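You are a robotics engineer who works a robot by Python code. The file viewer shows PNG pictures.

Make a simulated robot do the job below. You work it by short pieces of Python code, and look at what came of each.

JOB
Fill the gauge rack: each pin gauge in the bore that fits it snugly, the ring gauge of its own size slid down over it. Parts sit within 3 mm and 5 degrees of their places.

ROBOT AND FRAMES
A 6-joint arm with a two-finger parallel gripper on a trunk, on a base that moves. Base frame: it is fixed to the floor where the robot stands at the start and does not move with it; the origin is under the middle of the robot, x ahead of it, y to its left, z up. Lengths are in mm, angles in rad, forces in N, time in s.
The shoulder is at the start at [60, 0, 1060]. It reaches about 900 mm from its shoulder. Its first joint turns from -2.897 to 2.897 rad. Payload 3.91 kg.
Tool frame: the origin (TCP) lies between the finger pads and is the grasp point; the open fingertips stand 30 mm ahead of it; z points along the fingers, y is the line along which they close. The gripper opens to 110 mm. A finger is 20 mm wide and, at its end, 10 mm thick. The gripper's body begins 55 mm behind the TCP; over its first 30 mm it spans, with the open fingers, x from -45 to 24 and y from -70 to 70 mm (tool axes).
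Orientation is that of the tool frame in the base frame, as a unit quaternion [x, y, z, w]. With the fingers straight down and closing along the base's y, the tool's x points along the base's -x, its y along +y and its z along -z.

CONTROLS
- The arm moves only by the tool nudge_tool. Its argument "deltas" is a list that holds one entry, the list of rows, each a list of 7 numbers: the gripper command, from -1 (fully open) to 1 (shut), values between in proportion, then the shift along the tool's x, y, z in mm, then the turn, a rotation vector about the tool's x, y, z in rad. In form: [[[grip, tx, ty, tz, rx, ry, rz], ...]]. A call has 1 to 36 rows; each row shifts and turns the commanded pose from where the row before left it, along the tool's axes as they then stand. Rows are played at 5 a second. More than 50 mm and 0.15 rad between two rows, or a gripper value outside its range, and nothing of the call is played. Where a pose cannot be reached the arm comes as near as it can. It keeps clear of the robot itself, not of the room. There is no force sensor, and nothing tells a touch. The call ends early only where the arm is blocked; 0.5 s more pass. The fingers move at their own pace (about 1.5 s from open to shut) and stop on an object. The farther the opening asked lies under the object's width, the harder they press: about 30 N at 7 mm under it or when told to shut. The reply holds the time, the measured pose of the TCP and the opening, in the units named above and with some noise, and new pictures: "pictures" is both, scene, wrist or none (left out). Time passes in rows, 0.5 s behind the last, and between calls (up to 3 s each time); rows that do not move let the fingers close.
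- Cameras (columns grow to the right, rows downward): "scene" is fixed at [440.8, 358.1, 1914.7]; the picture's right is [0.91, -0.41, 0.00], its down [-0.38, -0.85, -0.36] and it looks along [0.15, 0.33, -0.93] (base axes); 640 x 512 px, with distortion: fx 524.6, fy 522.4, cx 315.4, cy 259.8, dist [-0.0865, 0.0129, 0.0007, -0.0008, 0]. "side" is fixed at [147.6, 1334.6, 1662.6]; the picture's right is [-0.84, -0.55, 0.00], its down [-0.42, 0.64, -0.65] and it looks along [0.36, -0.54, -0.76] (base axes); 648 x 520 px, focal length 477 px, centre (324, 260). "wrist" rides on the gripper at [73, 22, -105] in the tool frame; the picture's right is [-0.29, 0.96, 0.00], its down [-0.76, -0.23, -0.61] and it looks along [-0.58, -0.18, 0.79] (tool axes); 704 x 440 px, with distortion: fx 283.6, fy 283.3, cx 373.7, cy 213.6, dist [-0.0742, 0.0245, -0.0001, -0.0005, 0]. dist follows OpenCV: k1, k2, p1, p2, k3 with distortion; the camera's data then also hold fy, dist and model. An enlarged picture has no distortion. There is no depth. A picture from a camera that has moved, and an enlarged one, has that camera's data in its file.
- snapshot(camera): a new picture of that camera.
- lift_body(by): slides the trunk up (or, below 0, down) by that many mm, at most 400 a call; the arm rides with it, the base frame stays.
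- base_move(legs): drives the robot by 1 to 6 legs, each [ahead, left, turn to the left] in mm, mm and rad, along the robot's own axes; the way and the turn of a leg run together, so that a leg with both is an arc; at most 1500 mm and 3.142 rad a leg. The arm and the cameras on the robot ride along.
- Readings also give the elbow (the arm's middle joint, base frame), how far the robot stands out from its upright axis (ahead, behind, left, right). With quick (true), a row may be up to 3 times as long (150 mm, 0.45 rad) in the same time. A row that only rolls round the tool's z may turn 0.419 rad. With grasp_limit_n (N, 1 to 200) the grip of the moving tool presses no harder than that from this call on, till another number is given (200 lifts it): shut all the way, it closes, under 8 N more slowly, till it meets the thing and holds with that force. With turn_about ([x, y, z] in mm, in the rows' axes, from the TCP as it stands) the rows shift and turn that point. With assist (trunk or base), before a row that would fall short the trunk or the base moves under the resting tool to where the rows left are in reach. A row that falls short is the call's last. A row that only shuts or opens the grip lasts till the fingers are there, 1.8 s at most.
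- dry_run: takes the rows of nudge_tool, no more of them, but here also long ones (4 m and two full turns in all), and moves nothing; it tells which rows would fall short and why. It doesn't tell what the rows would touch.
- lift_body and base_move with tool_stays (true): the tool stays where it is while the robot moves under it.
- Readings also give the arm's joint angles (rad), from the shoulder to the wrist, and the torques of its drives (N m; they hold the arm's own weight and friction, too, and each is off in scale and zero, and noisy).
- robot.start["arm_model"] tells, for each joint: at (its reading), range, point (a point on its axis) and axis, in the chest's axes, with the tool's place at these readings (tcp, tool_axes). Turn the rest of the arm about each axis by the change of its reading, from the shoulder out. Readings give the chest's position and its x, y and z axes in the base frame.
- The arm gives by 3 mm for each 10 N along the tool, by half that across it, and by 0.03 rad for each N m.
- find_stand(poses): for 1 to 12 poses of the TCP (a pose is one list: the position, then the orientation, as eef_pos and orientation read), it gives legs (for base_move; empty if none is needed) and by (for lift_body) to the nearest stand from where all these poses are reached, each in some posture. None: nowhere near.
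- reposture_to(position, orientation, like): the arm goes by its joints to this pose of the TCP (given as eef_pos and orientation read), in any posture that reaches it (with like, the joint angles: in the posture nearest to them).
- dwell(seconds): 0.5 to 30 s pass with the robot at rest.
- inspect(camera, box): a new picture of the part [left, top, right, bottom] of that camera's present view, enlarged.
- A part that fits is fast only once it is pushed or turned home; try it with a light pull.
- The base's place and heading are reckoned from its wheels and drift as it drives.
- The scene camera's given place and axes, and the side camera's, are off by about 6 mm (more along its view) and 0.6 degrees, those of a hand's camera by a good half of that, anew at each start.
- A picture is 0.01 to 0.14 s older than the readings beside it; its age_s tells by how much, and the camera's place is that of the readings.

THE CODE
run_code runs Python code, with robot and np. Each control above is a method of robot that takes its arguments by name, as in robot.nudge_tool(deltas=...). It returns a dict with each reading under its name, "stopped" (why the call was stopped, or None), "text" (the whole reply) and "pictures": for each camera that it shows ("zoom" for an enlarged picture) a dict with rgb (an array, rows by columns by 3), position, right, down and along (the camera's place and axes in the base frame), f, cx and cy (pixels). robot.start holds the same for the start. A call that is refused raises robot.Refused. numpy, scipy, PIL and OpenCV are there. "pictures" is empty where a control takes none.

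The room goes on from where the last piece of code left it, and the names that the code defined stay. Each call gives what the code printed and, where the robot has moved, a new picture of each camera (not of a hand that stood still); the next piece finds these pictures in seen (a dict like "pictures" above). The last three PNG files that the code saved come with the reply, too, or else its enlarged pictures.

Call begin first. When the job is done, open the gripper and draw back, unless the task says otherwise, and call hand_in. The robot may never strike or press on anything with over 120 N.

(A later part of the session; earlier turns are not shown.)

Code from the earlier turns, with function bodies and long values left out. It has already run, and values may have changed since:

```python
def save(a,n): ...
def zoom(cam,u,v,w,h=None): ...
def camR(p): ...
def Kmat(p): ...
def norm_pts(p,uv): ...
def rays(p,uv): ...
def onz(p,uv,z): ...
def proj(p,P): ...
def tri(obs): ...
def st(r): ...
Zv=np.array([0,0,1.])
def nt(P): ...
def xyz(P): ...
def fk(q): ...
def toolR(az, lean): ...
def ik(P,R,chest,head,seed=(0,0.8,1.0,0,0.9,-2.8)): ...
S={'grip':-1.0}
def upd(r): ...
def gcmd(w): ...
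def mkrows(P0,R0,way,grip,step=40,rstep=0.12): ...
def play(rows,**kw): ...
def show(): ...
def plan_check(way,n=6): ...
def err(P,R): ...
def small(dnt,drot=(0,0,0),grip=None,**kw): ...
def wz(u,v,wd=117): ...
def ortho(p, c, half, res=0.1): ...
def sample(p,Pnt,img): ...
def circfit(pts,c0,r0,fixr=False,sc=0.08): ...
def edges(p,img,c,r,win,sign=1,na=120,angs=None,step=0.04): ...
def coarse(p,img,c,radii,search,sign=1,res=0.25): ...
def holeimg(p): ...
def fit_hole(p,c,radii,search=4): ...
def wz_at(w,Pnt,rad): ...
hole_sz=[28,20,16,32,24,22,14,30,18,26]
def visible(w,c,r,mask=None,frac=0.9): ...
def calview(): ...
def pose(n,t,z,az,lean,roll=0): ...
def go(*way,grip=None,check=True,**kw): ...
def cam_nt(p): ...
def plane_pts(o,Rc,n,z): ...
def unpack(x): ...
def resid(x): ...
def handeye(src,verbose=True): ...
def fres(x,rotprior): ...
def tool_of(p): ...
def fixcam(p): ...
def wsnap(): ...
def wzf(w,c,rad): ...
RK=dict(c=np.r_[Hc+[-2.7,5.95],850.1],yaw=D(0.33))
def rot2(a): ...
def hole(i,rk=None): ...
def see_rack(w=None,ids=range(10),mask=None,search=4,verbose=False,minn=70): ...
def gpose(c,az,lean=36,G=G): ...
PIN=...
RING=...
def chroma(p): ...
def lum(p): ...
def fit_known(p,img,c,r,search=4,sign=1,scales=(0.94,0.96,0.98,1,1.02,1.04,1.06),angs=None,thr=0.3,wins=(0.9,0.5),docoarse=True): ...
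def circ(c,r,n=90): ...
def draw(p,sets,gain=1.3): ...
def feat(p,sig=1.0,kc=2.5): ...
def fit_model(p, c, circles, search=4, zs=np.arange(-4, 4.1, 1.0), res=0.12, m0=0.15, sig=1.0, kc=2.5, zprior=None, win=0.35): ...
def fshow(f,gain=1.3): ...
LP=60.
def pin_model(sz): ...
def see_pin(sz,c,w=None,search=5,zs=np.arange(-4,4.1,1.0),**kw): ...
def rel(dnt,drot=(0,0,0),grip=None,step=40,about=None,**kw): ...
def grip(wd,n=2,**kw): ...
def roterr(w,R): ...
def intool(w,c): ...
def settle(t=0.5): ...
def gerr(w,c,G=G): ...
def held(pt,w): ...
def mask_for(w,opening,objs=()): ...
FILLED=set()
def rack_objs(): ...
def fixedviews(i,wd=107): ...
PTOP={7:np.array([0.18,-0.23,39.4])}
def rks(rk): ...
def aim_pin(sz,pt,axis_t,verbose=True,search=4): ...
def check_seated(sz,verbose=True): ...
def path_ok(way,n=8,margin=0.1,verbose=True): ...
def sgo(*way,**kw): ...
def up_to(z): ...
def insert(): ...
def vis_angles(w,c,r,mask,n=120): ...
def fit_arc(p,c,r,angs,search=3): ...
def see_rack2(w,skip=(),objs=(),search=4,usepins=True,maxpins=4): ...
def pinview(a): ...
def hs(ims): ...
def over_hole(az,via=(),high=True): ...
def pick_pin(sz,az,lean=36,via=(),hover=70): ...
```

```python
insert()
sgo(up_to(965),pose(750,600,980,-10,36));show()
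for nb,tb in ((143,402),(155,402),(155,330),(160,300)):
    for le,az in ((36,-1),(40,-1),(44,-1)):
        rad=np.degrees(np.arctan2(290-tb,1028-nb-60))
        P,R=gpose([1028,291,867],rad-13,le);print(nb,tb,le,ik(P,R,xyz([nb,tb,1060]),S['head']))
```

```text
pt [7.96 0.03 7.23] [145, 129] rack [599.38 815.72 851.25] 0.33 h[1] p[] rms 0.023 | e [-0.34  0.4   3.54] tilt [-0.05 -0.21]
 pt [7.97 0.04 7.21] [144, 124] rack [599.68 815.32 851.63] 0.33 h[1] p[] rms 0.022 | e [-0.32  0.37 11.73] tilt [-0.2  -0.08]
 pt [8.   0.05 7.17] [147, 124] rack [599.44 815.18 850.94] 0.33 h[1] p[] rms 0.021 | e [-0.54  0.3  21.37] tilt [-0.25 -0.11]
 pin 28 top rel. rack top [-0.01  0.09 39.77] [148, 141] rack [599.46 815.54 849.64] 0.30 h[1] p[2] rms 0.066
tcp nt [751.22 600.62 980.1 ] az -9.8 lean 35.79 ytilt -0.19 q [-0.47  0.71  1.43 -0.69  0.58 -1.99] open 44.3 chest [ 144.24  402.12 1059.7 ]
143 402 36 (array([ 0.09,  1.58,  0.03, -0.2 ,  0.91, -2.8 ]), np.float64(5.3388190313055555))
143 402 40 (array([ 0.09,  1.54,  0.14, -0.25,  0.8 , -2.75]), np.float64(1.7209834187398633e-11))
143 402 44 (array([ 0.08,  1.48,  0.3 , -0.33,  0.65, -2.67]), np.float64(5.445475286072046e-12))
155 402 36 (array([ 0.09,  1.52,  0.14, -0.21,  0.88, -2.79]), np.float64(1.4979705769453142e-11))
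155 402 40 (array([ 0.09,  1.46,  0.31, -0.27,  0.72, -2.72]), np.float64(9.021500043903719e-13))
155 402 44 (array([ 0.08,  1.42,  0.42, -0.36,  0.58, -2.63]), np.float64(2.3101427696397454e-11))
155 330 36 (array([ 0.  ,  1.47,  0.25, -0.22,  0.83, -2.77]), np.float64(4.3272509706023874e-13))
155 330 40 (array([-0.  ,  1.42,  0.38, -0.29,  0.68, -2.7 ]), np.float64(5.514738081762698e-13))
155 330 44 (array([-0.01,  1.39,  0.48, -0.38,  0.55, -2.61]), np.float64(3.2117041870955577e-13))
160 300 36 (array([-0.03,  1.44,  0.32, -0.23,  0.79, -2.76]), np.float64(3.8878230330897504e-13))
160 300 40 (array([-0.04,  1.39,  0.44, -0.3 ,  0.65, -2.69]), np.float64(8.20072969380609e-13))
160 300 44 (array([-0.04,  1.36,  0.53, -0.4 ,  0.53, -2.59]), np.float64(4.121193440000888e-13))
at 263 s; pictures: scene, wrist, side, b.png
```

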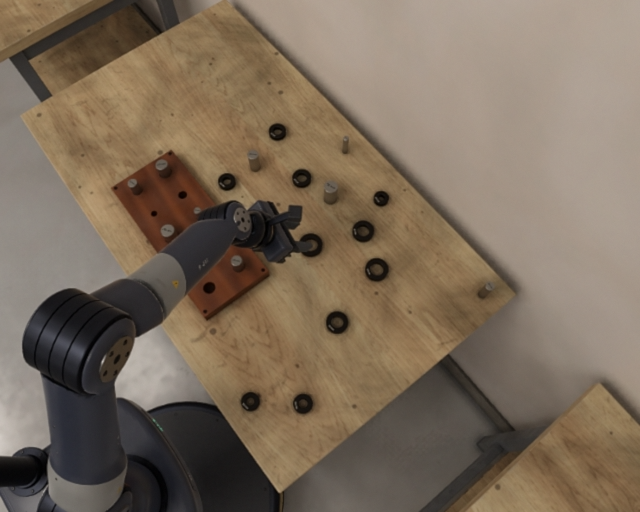

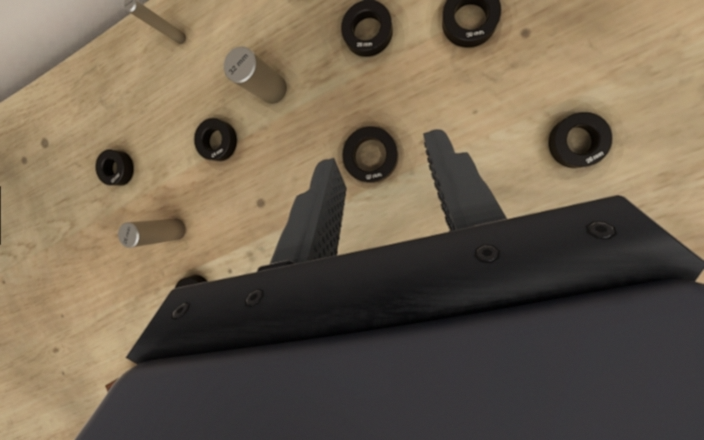

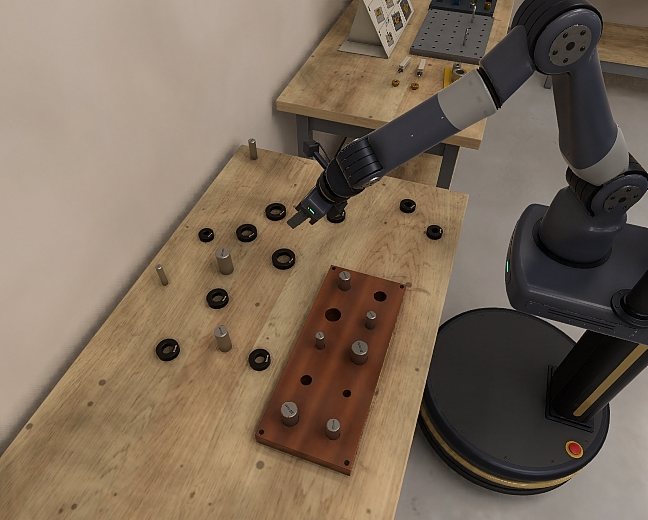

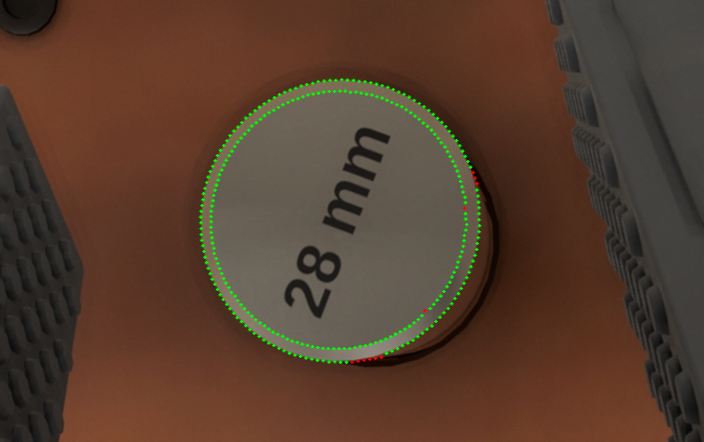

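```python
r=upd(robot.base_move(legs=[[12,-70,0]]));print(r['stopped']);settle(2);show()
def refind(ps=(545,810,970,5,36),search=9):
    sgo(up_to(965),pose(*ps),grip=gcmd(100));settle(1)
    old=dict(RK);w=wsnap();rk=see_rack2(w,search=search);print(rks(rk))
    RK['c']=rk['c'];RK['yaw']=rk['yaw'];rk=see_rack2(w,search=3);print(rks(rk));RK['c']=rk['c'];RK['yaw']=rk['yaw']
    for d in (PIN,RING):
        for k in d: d[k]=np.r_[RK['c'][:2]+rot2(RK['yaw']-old['yaw'])@(d[k][:2]-old['c'][:2]),d[k][2]]
    return w,rk
w,rk=refind()
def pin_report(w,rk):
    mask=mask_for(w,S['open'])
    for i in sorted(FILLED):
        c=hole(i,rk)+PTOP[i]
        if visible(w,c,hole_sz[i]/2+1,mask,0.9):
            f=see_pin(hole_sz[i],c,w,search=2.5,zs=np.arange(-3,3.1,1.));d=f['c']-hole(i,rk);o=nt(w['position'])
            # height from the line of sight meeting the bore axis
            v=f['c']-o;h=hole(i,rk);s=((h-o)[:2]@v[:2])/(v[:2]@v[:2])
            print(hole_sz[i],d-[0,0,0.8],f['n'],'by sight line %.2f (slant %.2f)'%((o+s*v)[2]-h[2]-0.8,np.linalg.norm(v[:2])/-v[2]))
pin_report(w,rk)
```

```text
None
tcp nt [762.03 531.74 980.  ] az -9.9 lean 35.79 ytilt -0.22 q [-0.47  0.71  1.43 -0.69  0.58 -1.99] open 44.3 chest [ 155.01  332.63 1059.5 ]
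rack [601.37 816.1  851.47] 0.36 h[1, 3, 6, 9] p[] rms 0.046
rack [601.37 816.09 851.46] 0.35 h[1, 3, 6, 9] p[] rms 0.037
28 [-0.77 -1.7  40.17] [77, 127] by sight line 38.31 (slant 1.00)
16 [-0.86 -0.12 40.18] [132, 150] by sight line 38.46 (slant 0.50)
22 [-0.24 -1.92 40.67] [64, 150] by sight line 38.47 (slant 0.88)
30 [ 0.09 -0.23 39.  ] [144, 140] by sight line 38.24 (slant 0.15)
at 271 s; pictures: scene, wrist, side, 1013_zoom.png, 1014_zoom.png, 1015_zoom.png
```

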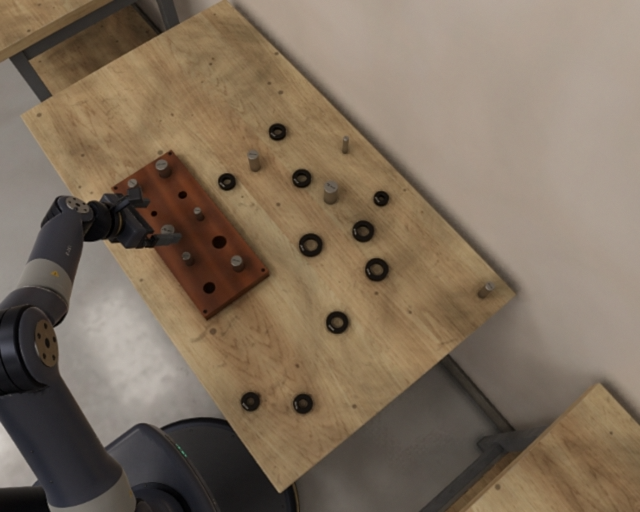

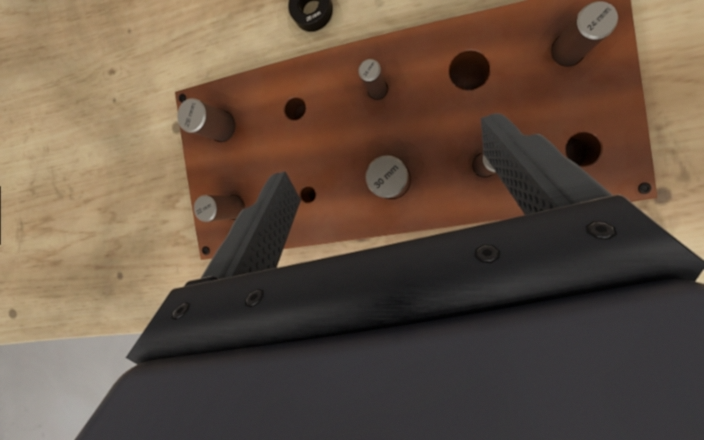

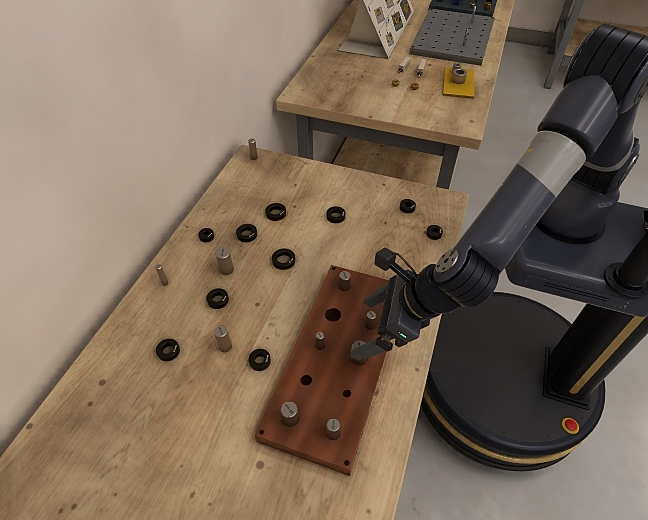

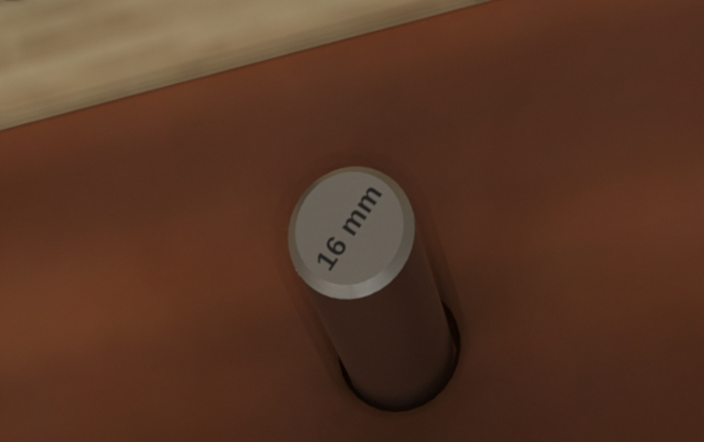

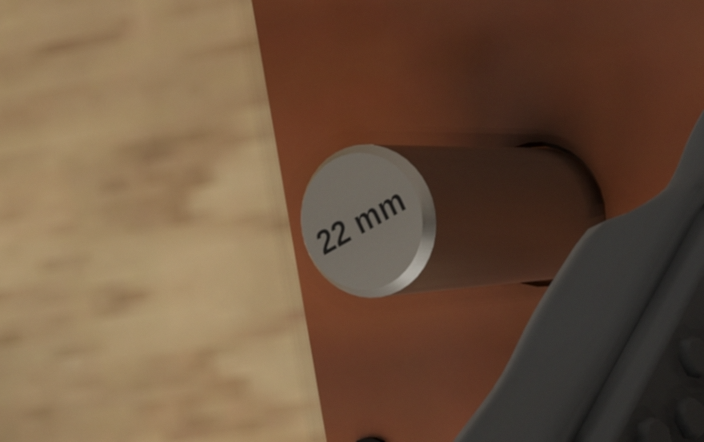

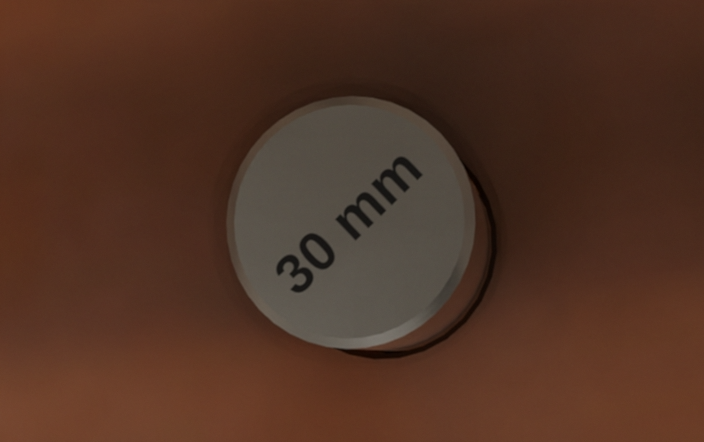

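```python
for k in PTOP: PTOP[k][2]=39.2
f=pick_pin(20,-18,lean=40,via=[pose(780,500,980,-12,38)],hover=60)
over_hole(10,via=[gpose([800,520,985],-8,40,G=S['pt'])])
```

```text
hover [1029.12  293.31  880.24] [128, 150] [  2.89   0.29 -62.4 ] table est [1026.87  291.85  882.  ]
near [1028.86  292.93  879.83] [140, 150] [  0.54  -1.27 -24.36]
at [1028.81  293.3   879.56] [131, 150] [ 0.94  0.61 13.66] [-0.03  0.07 -0.22]
at [1029.47  292.03  878.5 ] [135, 150] [-0.05  0.19 12.77] [ 0.    0.16 -0.25]
gripped [8.08 0.09 7.81] [132, 133] opening 19.2
lifted [8.02 0.05 7.91] [129, 114] opening 19.2
 pt [7.34 0.08 8.75] [150, 126] rack [599.27 815.47 850.15] 0.34 h[3] p[2, 0] rms 0.073 | e [ -3.05  -2.38 -16.74] tilt [-0.03 -0.1 ]
 pt [7.35 0.08 8.72] [150, 119] rack [599.86 815.78 851.43] 0.32 h[3] p[2, 0] rms 0.075 | e [ 1.36  0.24 -3.21] tilt [-0.08 -0.1 ]
 pt [7.35 0.08 8.73] [150, 127] rack [598.57 816.23 849.81] 0.38 h[3] p[2, 0] rms 0.062 | e [ 0.55  0.48 -3.66] tilt [-0.08 -0.16]
 pt [7.34 0.09 8.74] [150, 127] rack [599.67 815.78 850.14] 0.36 h[3] p[2, 0] rms 0.070 | e [-0.05 -0.54 -3.19] tilt [-0.07 -0.12]
at 297 s; pictures: scene, wrist, side, a.png
```

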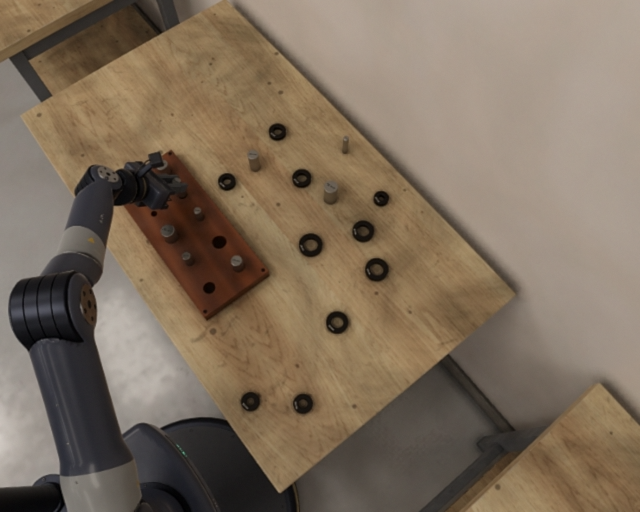

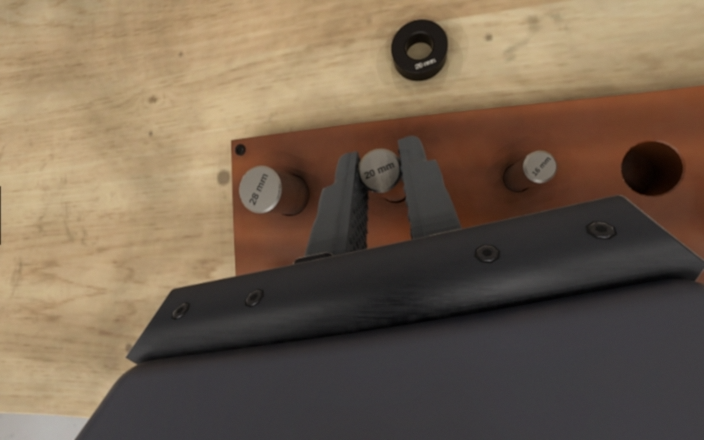

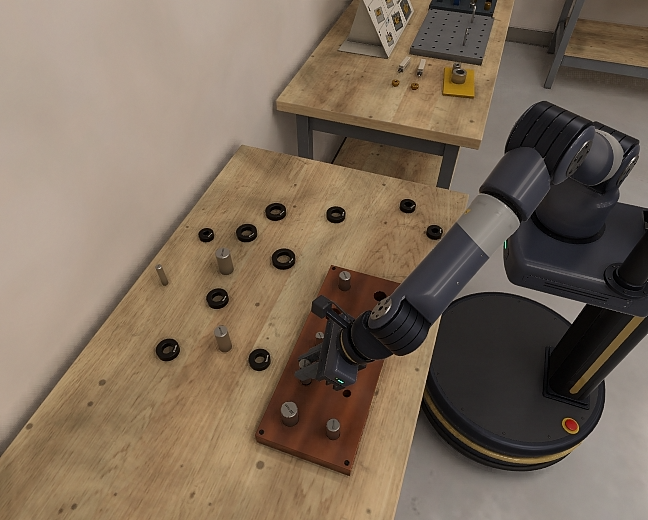

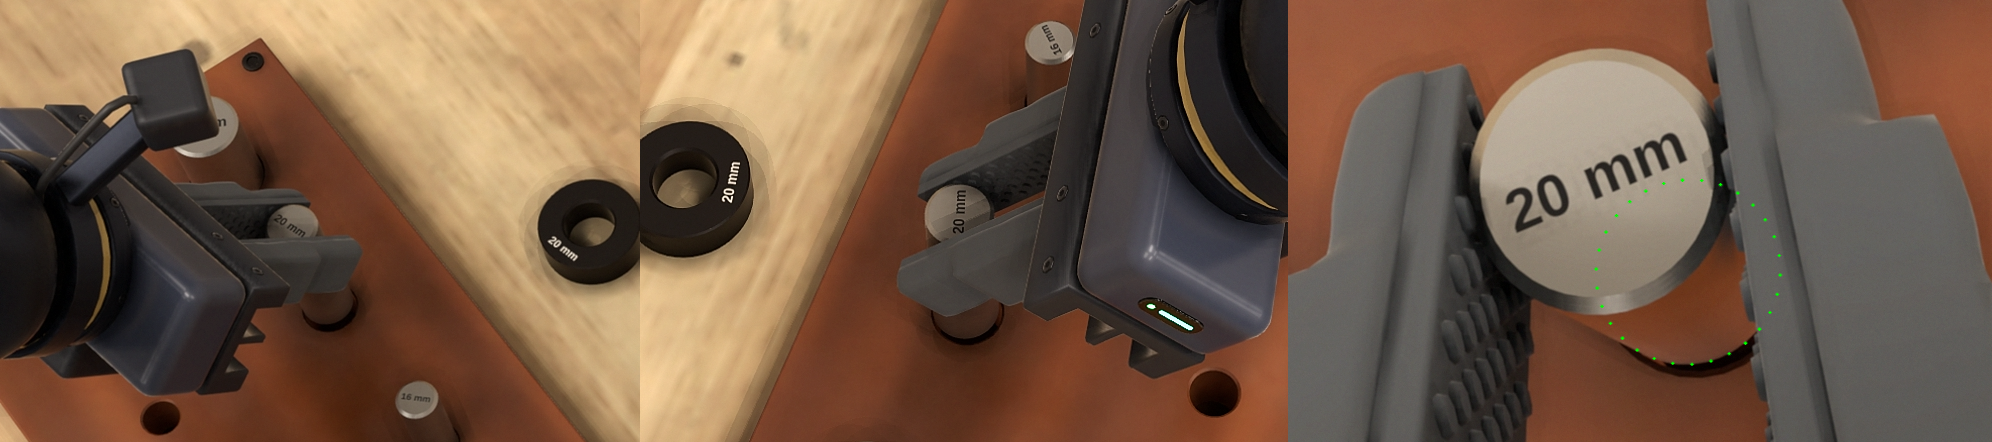

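```python
insert()
f=pick_pin(32,8,lean=36)
over_hole(12)
```

```text
pt [7.33 0.06 8.74] [150, 125] rack [598.67 816.75 850.28] 0.38 h[3] p[2, 0] rms 0.073 | e [-0.14  0.23  3.44] tilt [ 0.04 -0.23]
 pt [7.31 0.05 8.77] [150, 128] rack [598.12 815.77 850.96] 0.20 h[3] p[2, 0] rms 0.069 | e [ 0.05  0.17 11.57] tilt [ 0.35 -0.42]
 pt [7.35 0.06 8.72] [150, 124] rack [598.35 815.73 849.75] 0.31 h[3] p[2, 0] rms 0.068 | e [-0.02  0.09 20.9 ] tilt [ 0.2 -0.3]
 pin 20 top rel. rack top [-0.01 -0.13 39.36] [150, 143] rack [598.86 816.04 850.41] 0.41 h[3] p[2, 0] rms 0.072
hover [912.36 686.17 879.2 ] [147, 149] [  0.44   2.59 -69.36] table est [913.69 684.04 882.  ]
near [911.92 686.29 879.49] [148, 149] [ -0.39   0.59 -23.46]
at [911.14 685.99 879.43] [149, 150] [ 0.3  -0.74 13.01] [ 0.08 -0.16  0.19]
at [912.62 686.05 879.42] [149, 150] [-0.78 -0.17 13.37] [-0.03 -0.25  0.16]
gripped [ 7.4  -0.03  6.91] [145, 131] opening 31.7
lifted [ 7.33 -0.05  7.  ] [133, 130] opening 31.7
 pt [7.54 0.01 6.75] [146, 120] rack [599.35 816.52 851.32] 0.31 h[] p[4, 2, 1, 0] rms 0.060 | e [  0.11   1.79 -16.23] tilt [-0.51 -0.05]
 pt [7.46 0.01 6.85] [146, 121] rack [599.35 816.64 850.52] 0.35 h[] p[4, 2, 1, 0] rms 0.055 | e [ 0.19 -0.65 -3.79] tilt [0.24 0.2 ]
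 pt [7.47 0.01 6.85] [143, 122] rack [599.26 816.65 850.47] 0.35 h[] p[4, 2, 1, 0] rms 0.055 | e [ 0.17 -0.7  -3.85] tilt [0.24 0.18]
 pt [7.46 0.   6.86] [145, 122] rack [599.36 816.67 850.44] 0.27 h[] p[4, 2, 1, 0] rms 0.057 | e [-0.17  0.54 -4.04] tilt [0.31 0.21]
at 326 s; pictures: scene, wrist, side, b.png, a.png
```

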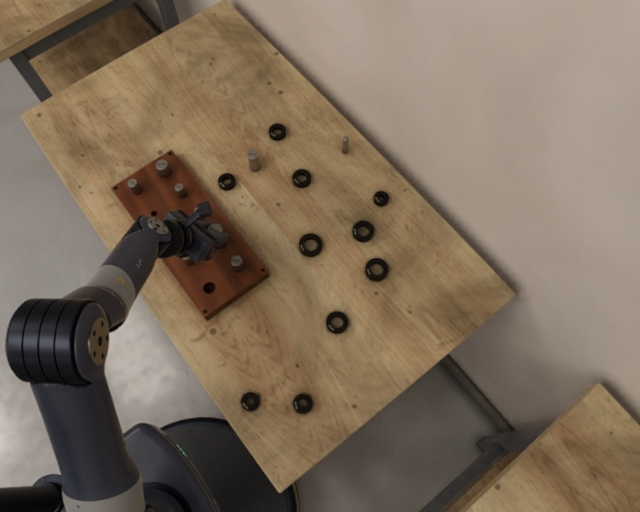

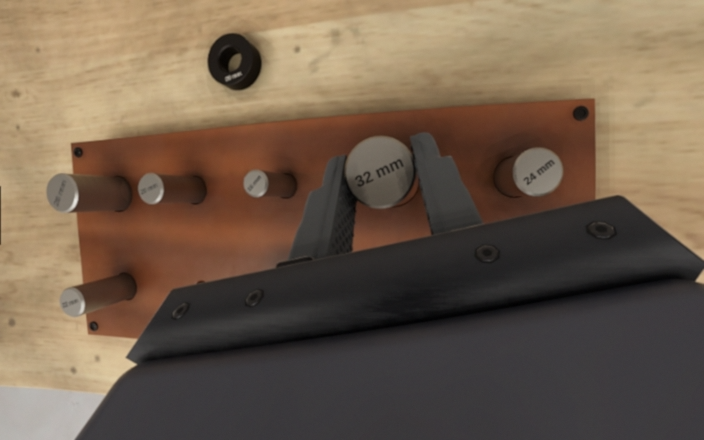

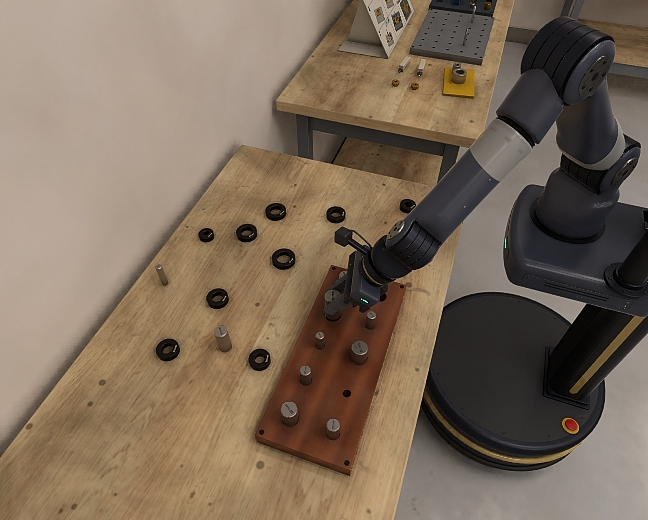

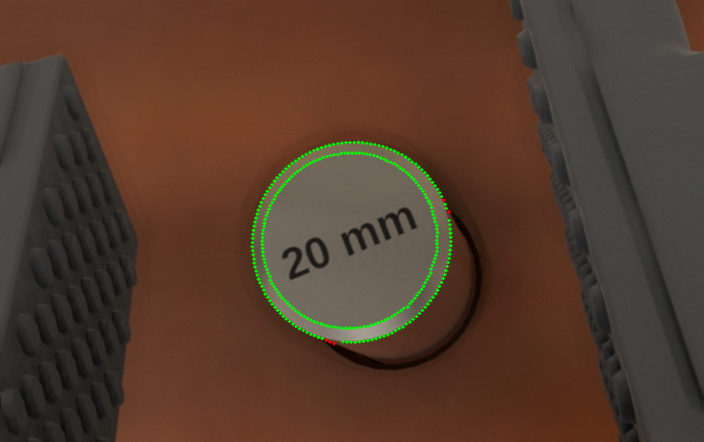

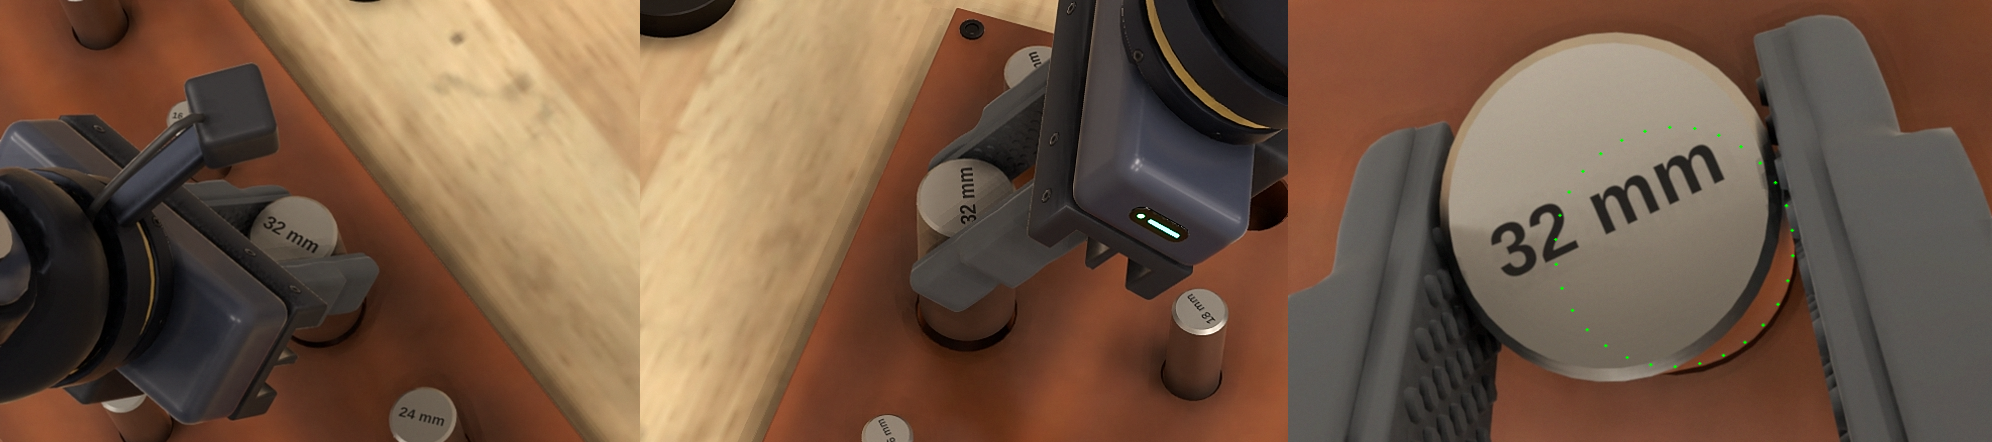

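```python
insert()
f=pick_pin(26,25,lean=40,hover=60)
over_hole(10)
```

```text
pt [ 7.46 -0.    6.87] [145, 120] rack [598.61 817.47 851.47] 0.27 h[] p[4, 2, 1, 0] rms 0.051 | e [-0.47  0.03  4.17] tilt [0.43 0.14]
 pt [7.53 0.01 6.81] [145, 123] rack [598.62 816.46 849.94] 0.34 h[] p[4, 2, 1, 0] rms 0.069 | e [-0.48  0.09 12.11] tilt [-0.05  0.18]
 pt [7.55 0.02 6.79] [143, 123] rack [599.58 816.78 849.75] 0.25 h[] p[4, 2, 1] rms 0.057 | e [-0.49  0.15 20.97] tilt [-0.1   0.13]
 pin 32 top rel. rack top [ 0.13 -0.39 39.08] [150, 136] rack [598.58 816.16 849.75] 0.34 h[] p[4, 2, 1, 0] rms 0.064
hover [822.68 865.58 879.55] [150, 149] [ -2.67   1.56 -59.83] table est [825.13 863.12 882.  ]
near [821.76 865.44 879.63] [148, 150] [ -0.49  -0.41 -22.48]
at [820.47 865.29 879.45] [147, 150] [-1.34  0.51 13.84] [ 0.24 -0.07 -0.48]
at [821.97 865.13 879.84] [147, 150] [-0.22  0.06 13.75] [-0.19  0.2  -0.46]
gripped [8.11 0.01 7.42] [149, 126] opening 25.4
lifted [ 8.02 -0.    7.51] [147, 127] opening 25.4
 pt [8.2  0.05 7.28] [148, 128] rack [599.25 817.44 851.09] 0.33 h[6] p[8, 4, 3, 7] rms 0.054 | e [  1.58  -0.02 -14.54] tilt [ 0.08 -0.13]
 pt [8.18 0.03 7.34] [148, 129] rack [599.51 816.73 850.16] 0.37 h[6] p[8, 4, 3, 7] rms 0.044 | e [-0.25  0.43 -5.1 ] tilt [ 0.06 -0.08]
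at 352 s; pictures: scene, wrist, side, b.png, a.png
```

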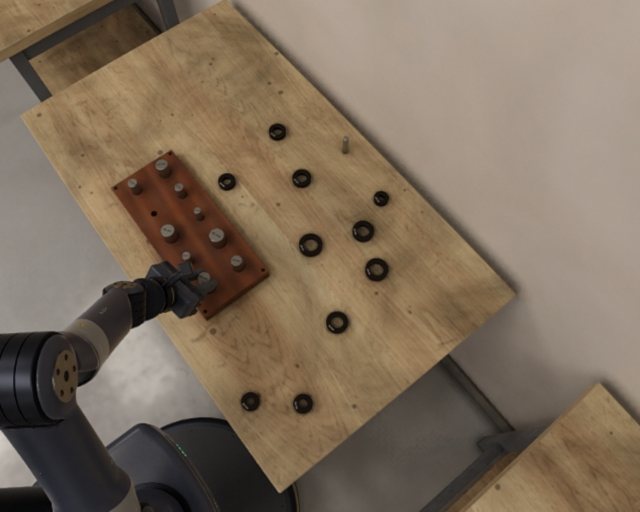

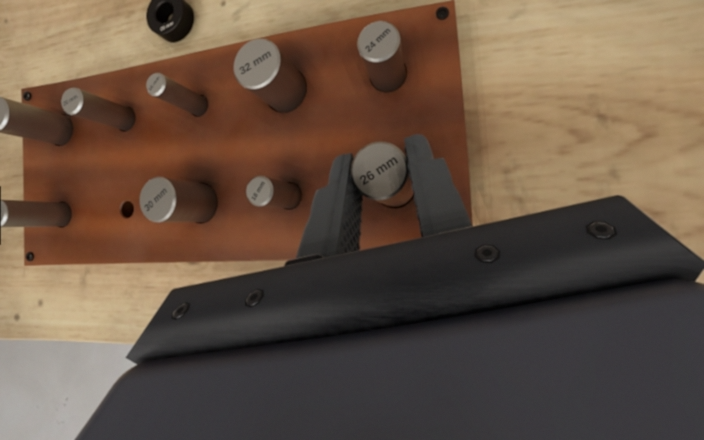

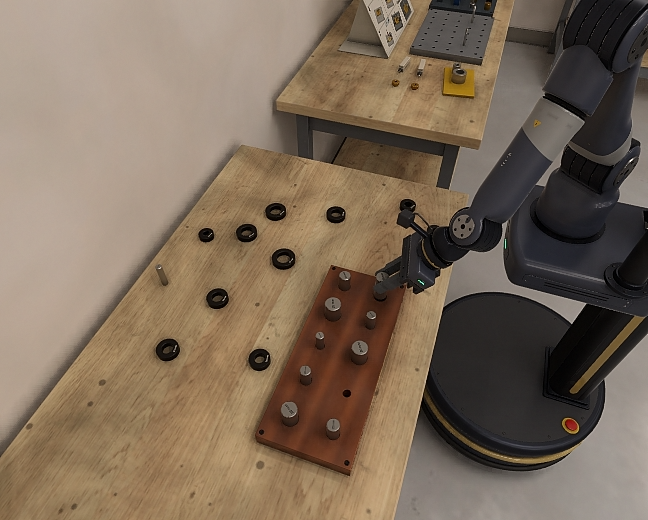

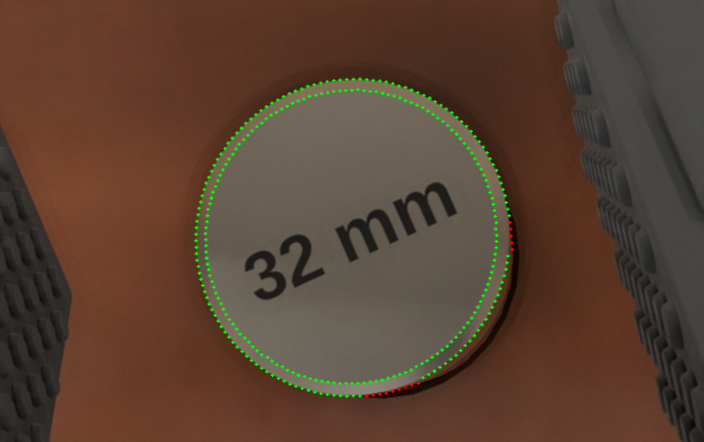

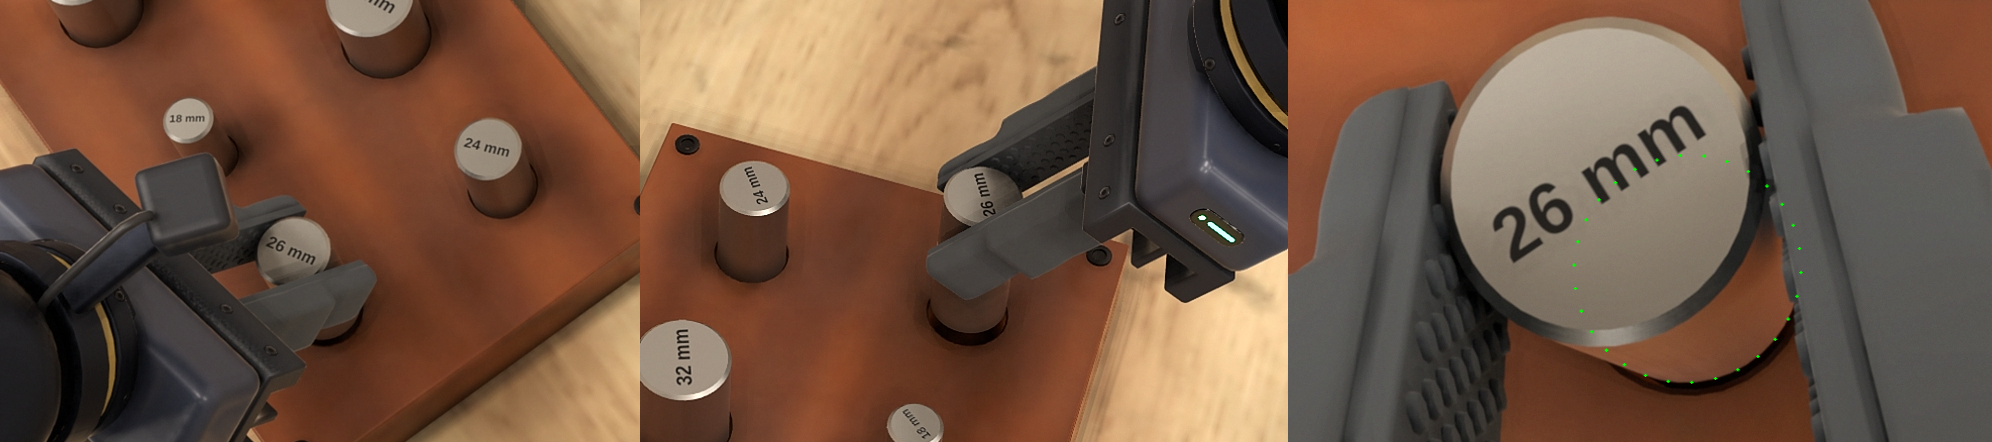

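```python
insert()
sgo(up_to(1000),pose(620,560,1000,-10,36))
r=upd(robot.base_move(legs=[[0,320,0]]));print(r['stopped']);settle(2);show()
w,rk=refind((560,830,970,-10,36))
pin_report(w,rk)
save(w['rgb'],'a.png')
```

```text
pt [8.2  0.04 7.32] [148, 130] rack [598.94 816.78 850.06] 0.44 h[6] p[8, 4, 3, 7] rms 0.040 | e [ 0.16 -0.11  3.58] tilt [-0.02 -0.  ]
 pt [8.18 0.02 7.34] [149, 131] rack [597.94 815.46 850.96] 0.23 h[6] p[8, 3, 7, 2] rms 0.068 | e [-0.81 -0.14 12.2 ] tilt [ 0.17 -0.16]
 pt [8.25 0.04 7.23] [148, 128] rack [601.23 816.26 851.13] 0.22 h[6] p[8, 3, 7, 2] rms 0.064 | e [-0.2   0.01 21.29] tilt [-0.12 -0.28]
 pin 26 top rel. rack top [-0.11 -0.19 38.62] [147, 144] rack [598.84 815.95 850.69] 0.44 h[6] p[8, 4, 3, 7] rms 0.057
None
tcp nt [ 620.89  879.57 1001.5 ] az -10.2 lean 36.03 ytilt 0.30 q [-0.71  0.46  1.77 -0.84  0.66 -1.64] open 42.4 chest [ 152.35  652.64 1060.7 ]
rack [596.88 813.5  850.25] 0.47 h[6] p[7, 2, 1, 3] rms 0.064
rack [596.85 813.48 850.32] 0.49 h[6] p[7, 2, 1, 3] rms 0.065
28 [-0.52 -1.54 40.28] [50, 146] by sight line 38.41 (slant 0.85)
20 [-0.53 -0.93 40.31] [85, 150] by sight line 38.51 (slant 0.56)
16 [-0.68  0.1  40.36] [142, 150] by sight line 38.77 (slant 0.43)
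32 [-0.18 -0.   39.27] [117, 149] by sight line 39.04 (slant 0.57)
30 [ 0.16 -0.12 39.45] [147, 148] by sight line 43.69 (slant 0.04)
26 [-0.33  0.58 39.37] [109, 150] by sight line 38.58 (slant 0.76)
at 369 s; pictures: scene, wrist, side, b.png, a.png
```

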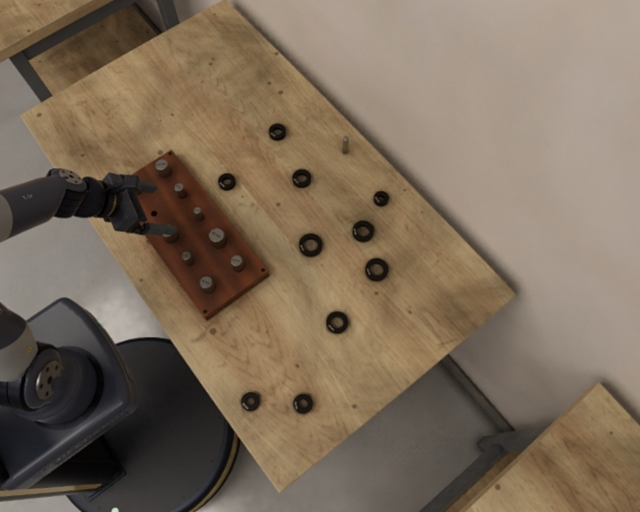

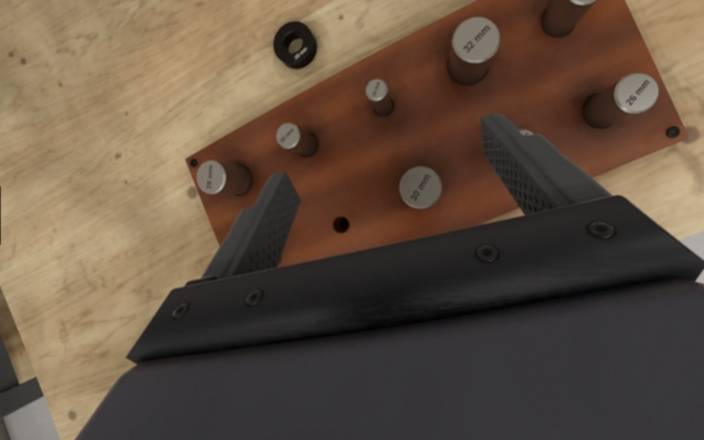

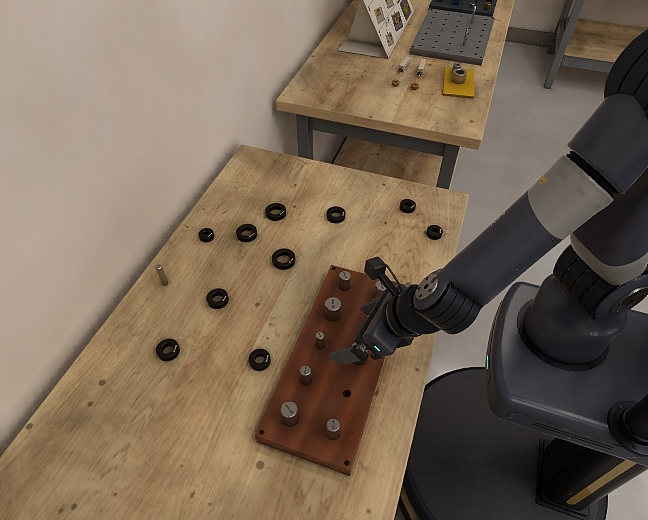

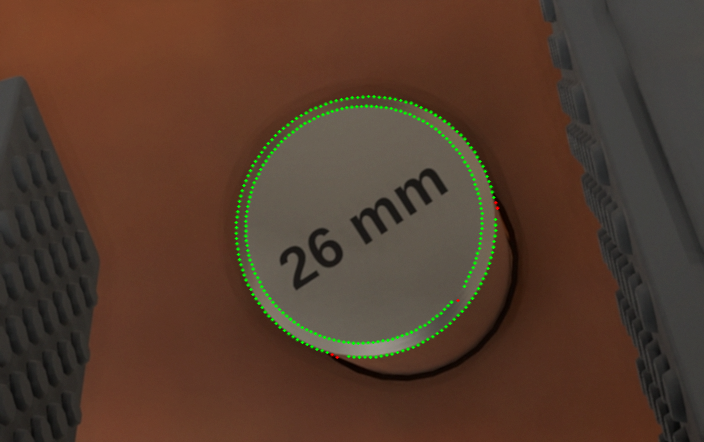

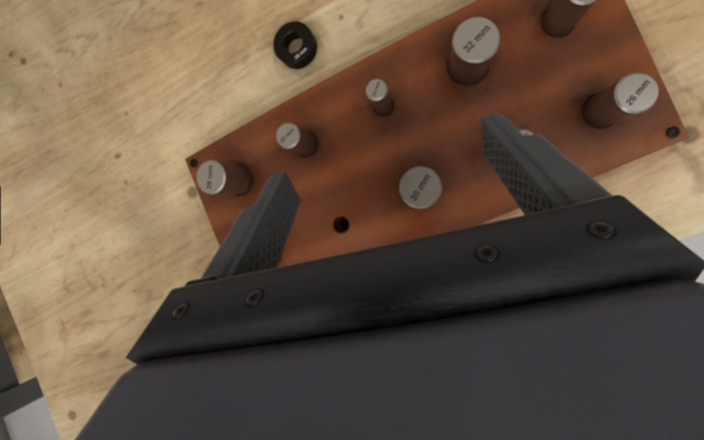

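```python
f=pick_pin(14,-8,lean=40,via=[pose(780,800,980,-12,38)],hover=60)
over_hole(2,via=[gpose([780,820,985],-10,40,G=S['pt'])])
```

```text
hover [1020.46  765.48  878.85] [146, 150] [ -2.33   1.88 -55.16] table est [1022.51  762.97  882.  ]
near [1020.58  764.63  879.91] [146, 150] [  1.35  -0.38 -23.72]
at [1020.63  765.07  878.59] [148, 150] [ 0.32 -0.15 11.67] [-0.04 -0.1   0.25]
gripped [ 8.49 -0.03  8.74] [144, 119] opening 12.9
lifted [ 8.46 -0.02  8.77] [141, 118] opening 12.9
 pt [8.69 0.05 8.52] [149, 118] rack [597.16 813.72 849.53] 0.29 h[] p[7, 5, 1, 0] rms 0.054 | e [  2.38   0.38 -16.9 ] tilt [-0.25 -0.15]
 pt [8.56 0.05 8.77] [150, 117] rack [597.71 813.98 849.68] 0.37 h[] p[7, 5, 1, 0] rms 0.047 | e [-0.46  0.3  -3.03] tilt [ 0.49 -0.04]
at 390 s; pictures: scene, wrist, side, a.png
```

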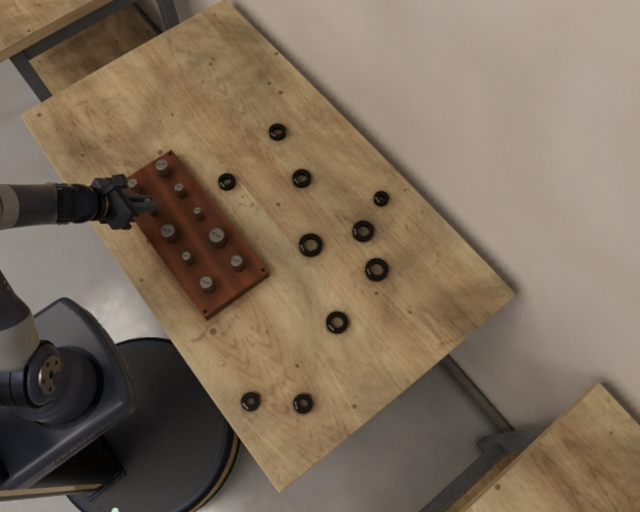

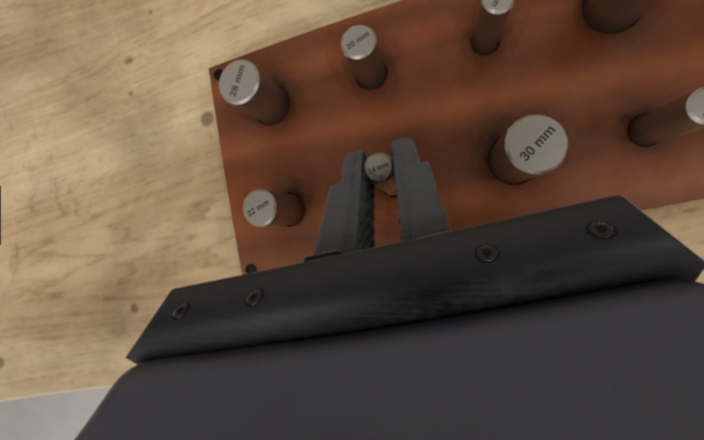

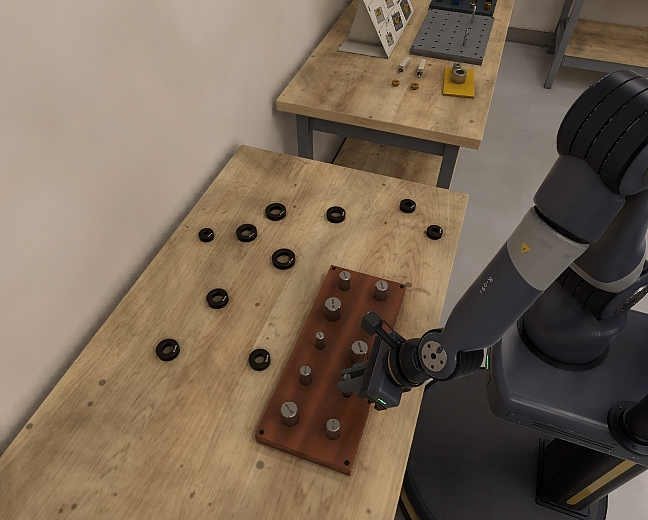

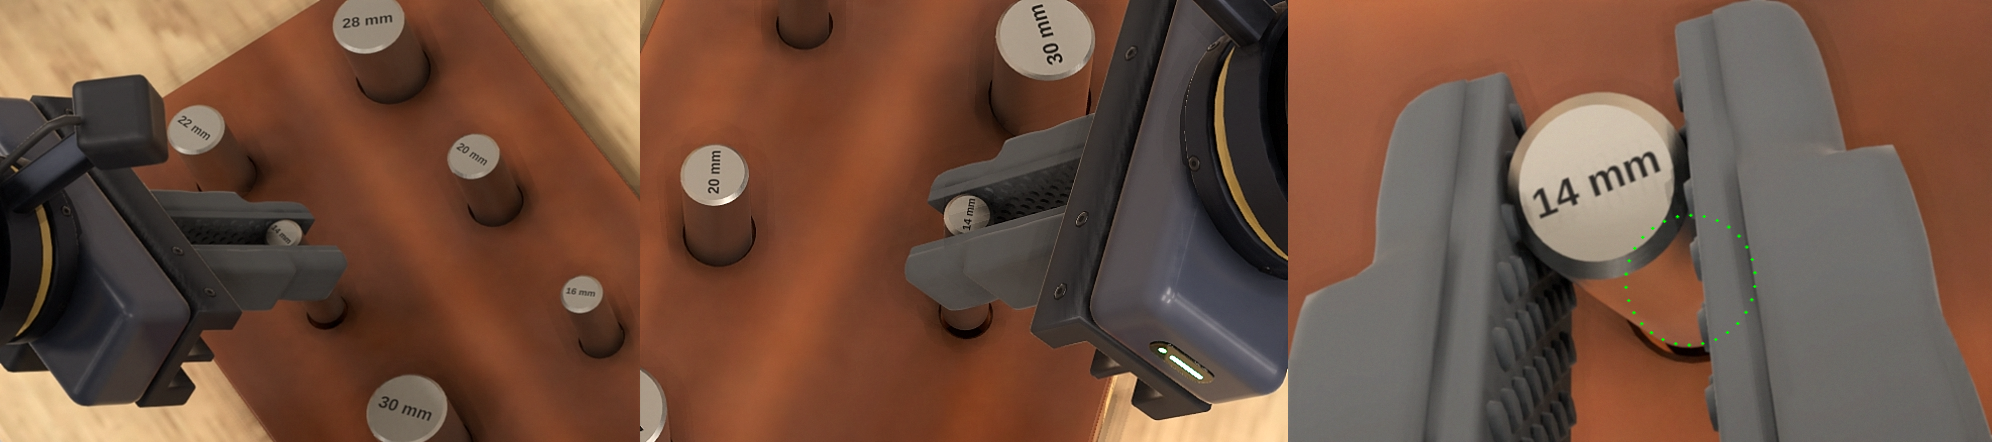

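```python
a=S['a'];rel([0,0,0],0.6*np.cross(a['ax'],Zv),about=S['pt']-LP*S['axis_t']);settle();S['a']=aim_pin(14,S['pt'],S['axis_t'])
insert()
c=RING[32].copy();c[2]=836
sgo(up_to(965),pose(700,760,965,-20,36),gpose(c+[0,0,50],-30),grip=gcmd(90));settle();show()
w=wsnap();z32=wzf(w,c,33);save(np.clip(z32['rgb']*2.5,0,255),'a.png')
z=wzf(w,RING[24]-[0,0,8],36);save(np.clip(z['rgb']*2.5,0,255),'c.png');z24=z
```

```text
pt [8.66 0.08 8.59] [150, 120] rack [597.59 813.87 850.31] 0.33 h[] p[5, 7, 1, 0] rms 0.047 | e [-1.14 -0.7  -3.39] tilt [-0.19 -0.05]
 pt [8.63 0.07 8.64] [150, 116] rack [597.46 812.39 850.  ] 0.33 h[] p[7, 5, 1, 0] rms 0.050 | e [-0.36  0.31  3.66] tilt [ 0.08 -0.1 ]
 pt [8.67 0.09 8.58] [150, 121] rack [597.71 813.17 850.3 ] 0.38 h[] p[7, 5, 1, 0] rms 0.047 | e [-0.35  0.2  11.46] tilt [-0.06 -0.03]
 pt [8.7  0.1  8.53] [150, 120] rack [596.42 814.66 850.51] 0.44 h[] p[5, 7, 0] rms 0.040 | e [-0.22  0.12 20.65] tilt [-0.04  0.05]
 pin 14 top rel. rack top [-0.08 -0.24 39.76] [146, 150] rack [596.2  812.71 850.18] 0.36 h[] p[7, 5, 1, 2] rms 0.053
tcp nt [792.81 616.92 899.9 ] az -29.8 lean 36.11 ytilt 0.07 q [-0.05  0.85  1.49 -0.94  0.4  -1.76] open 89.7 chest [ 154.05  652.01 1060.  ]
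at 402 s; pictures: scene, wrist, side, b.png, a.png, c.png
```

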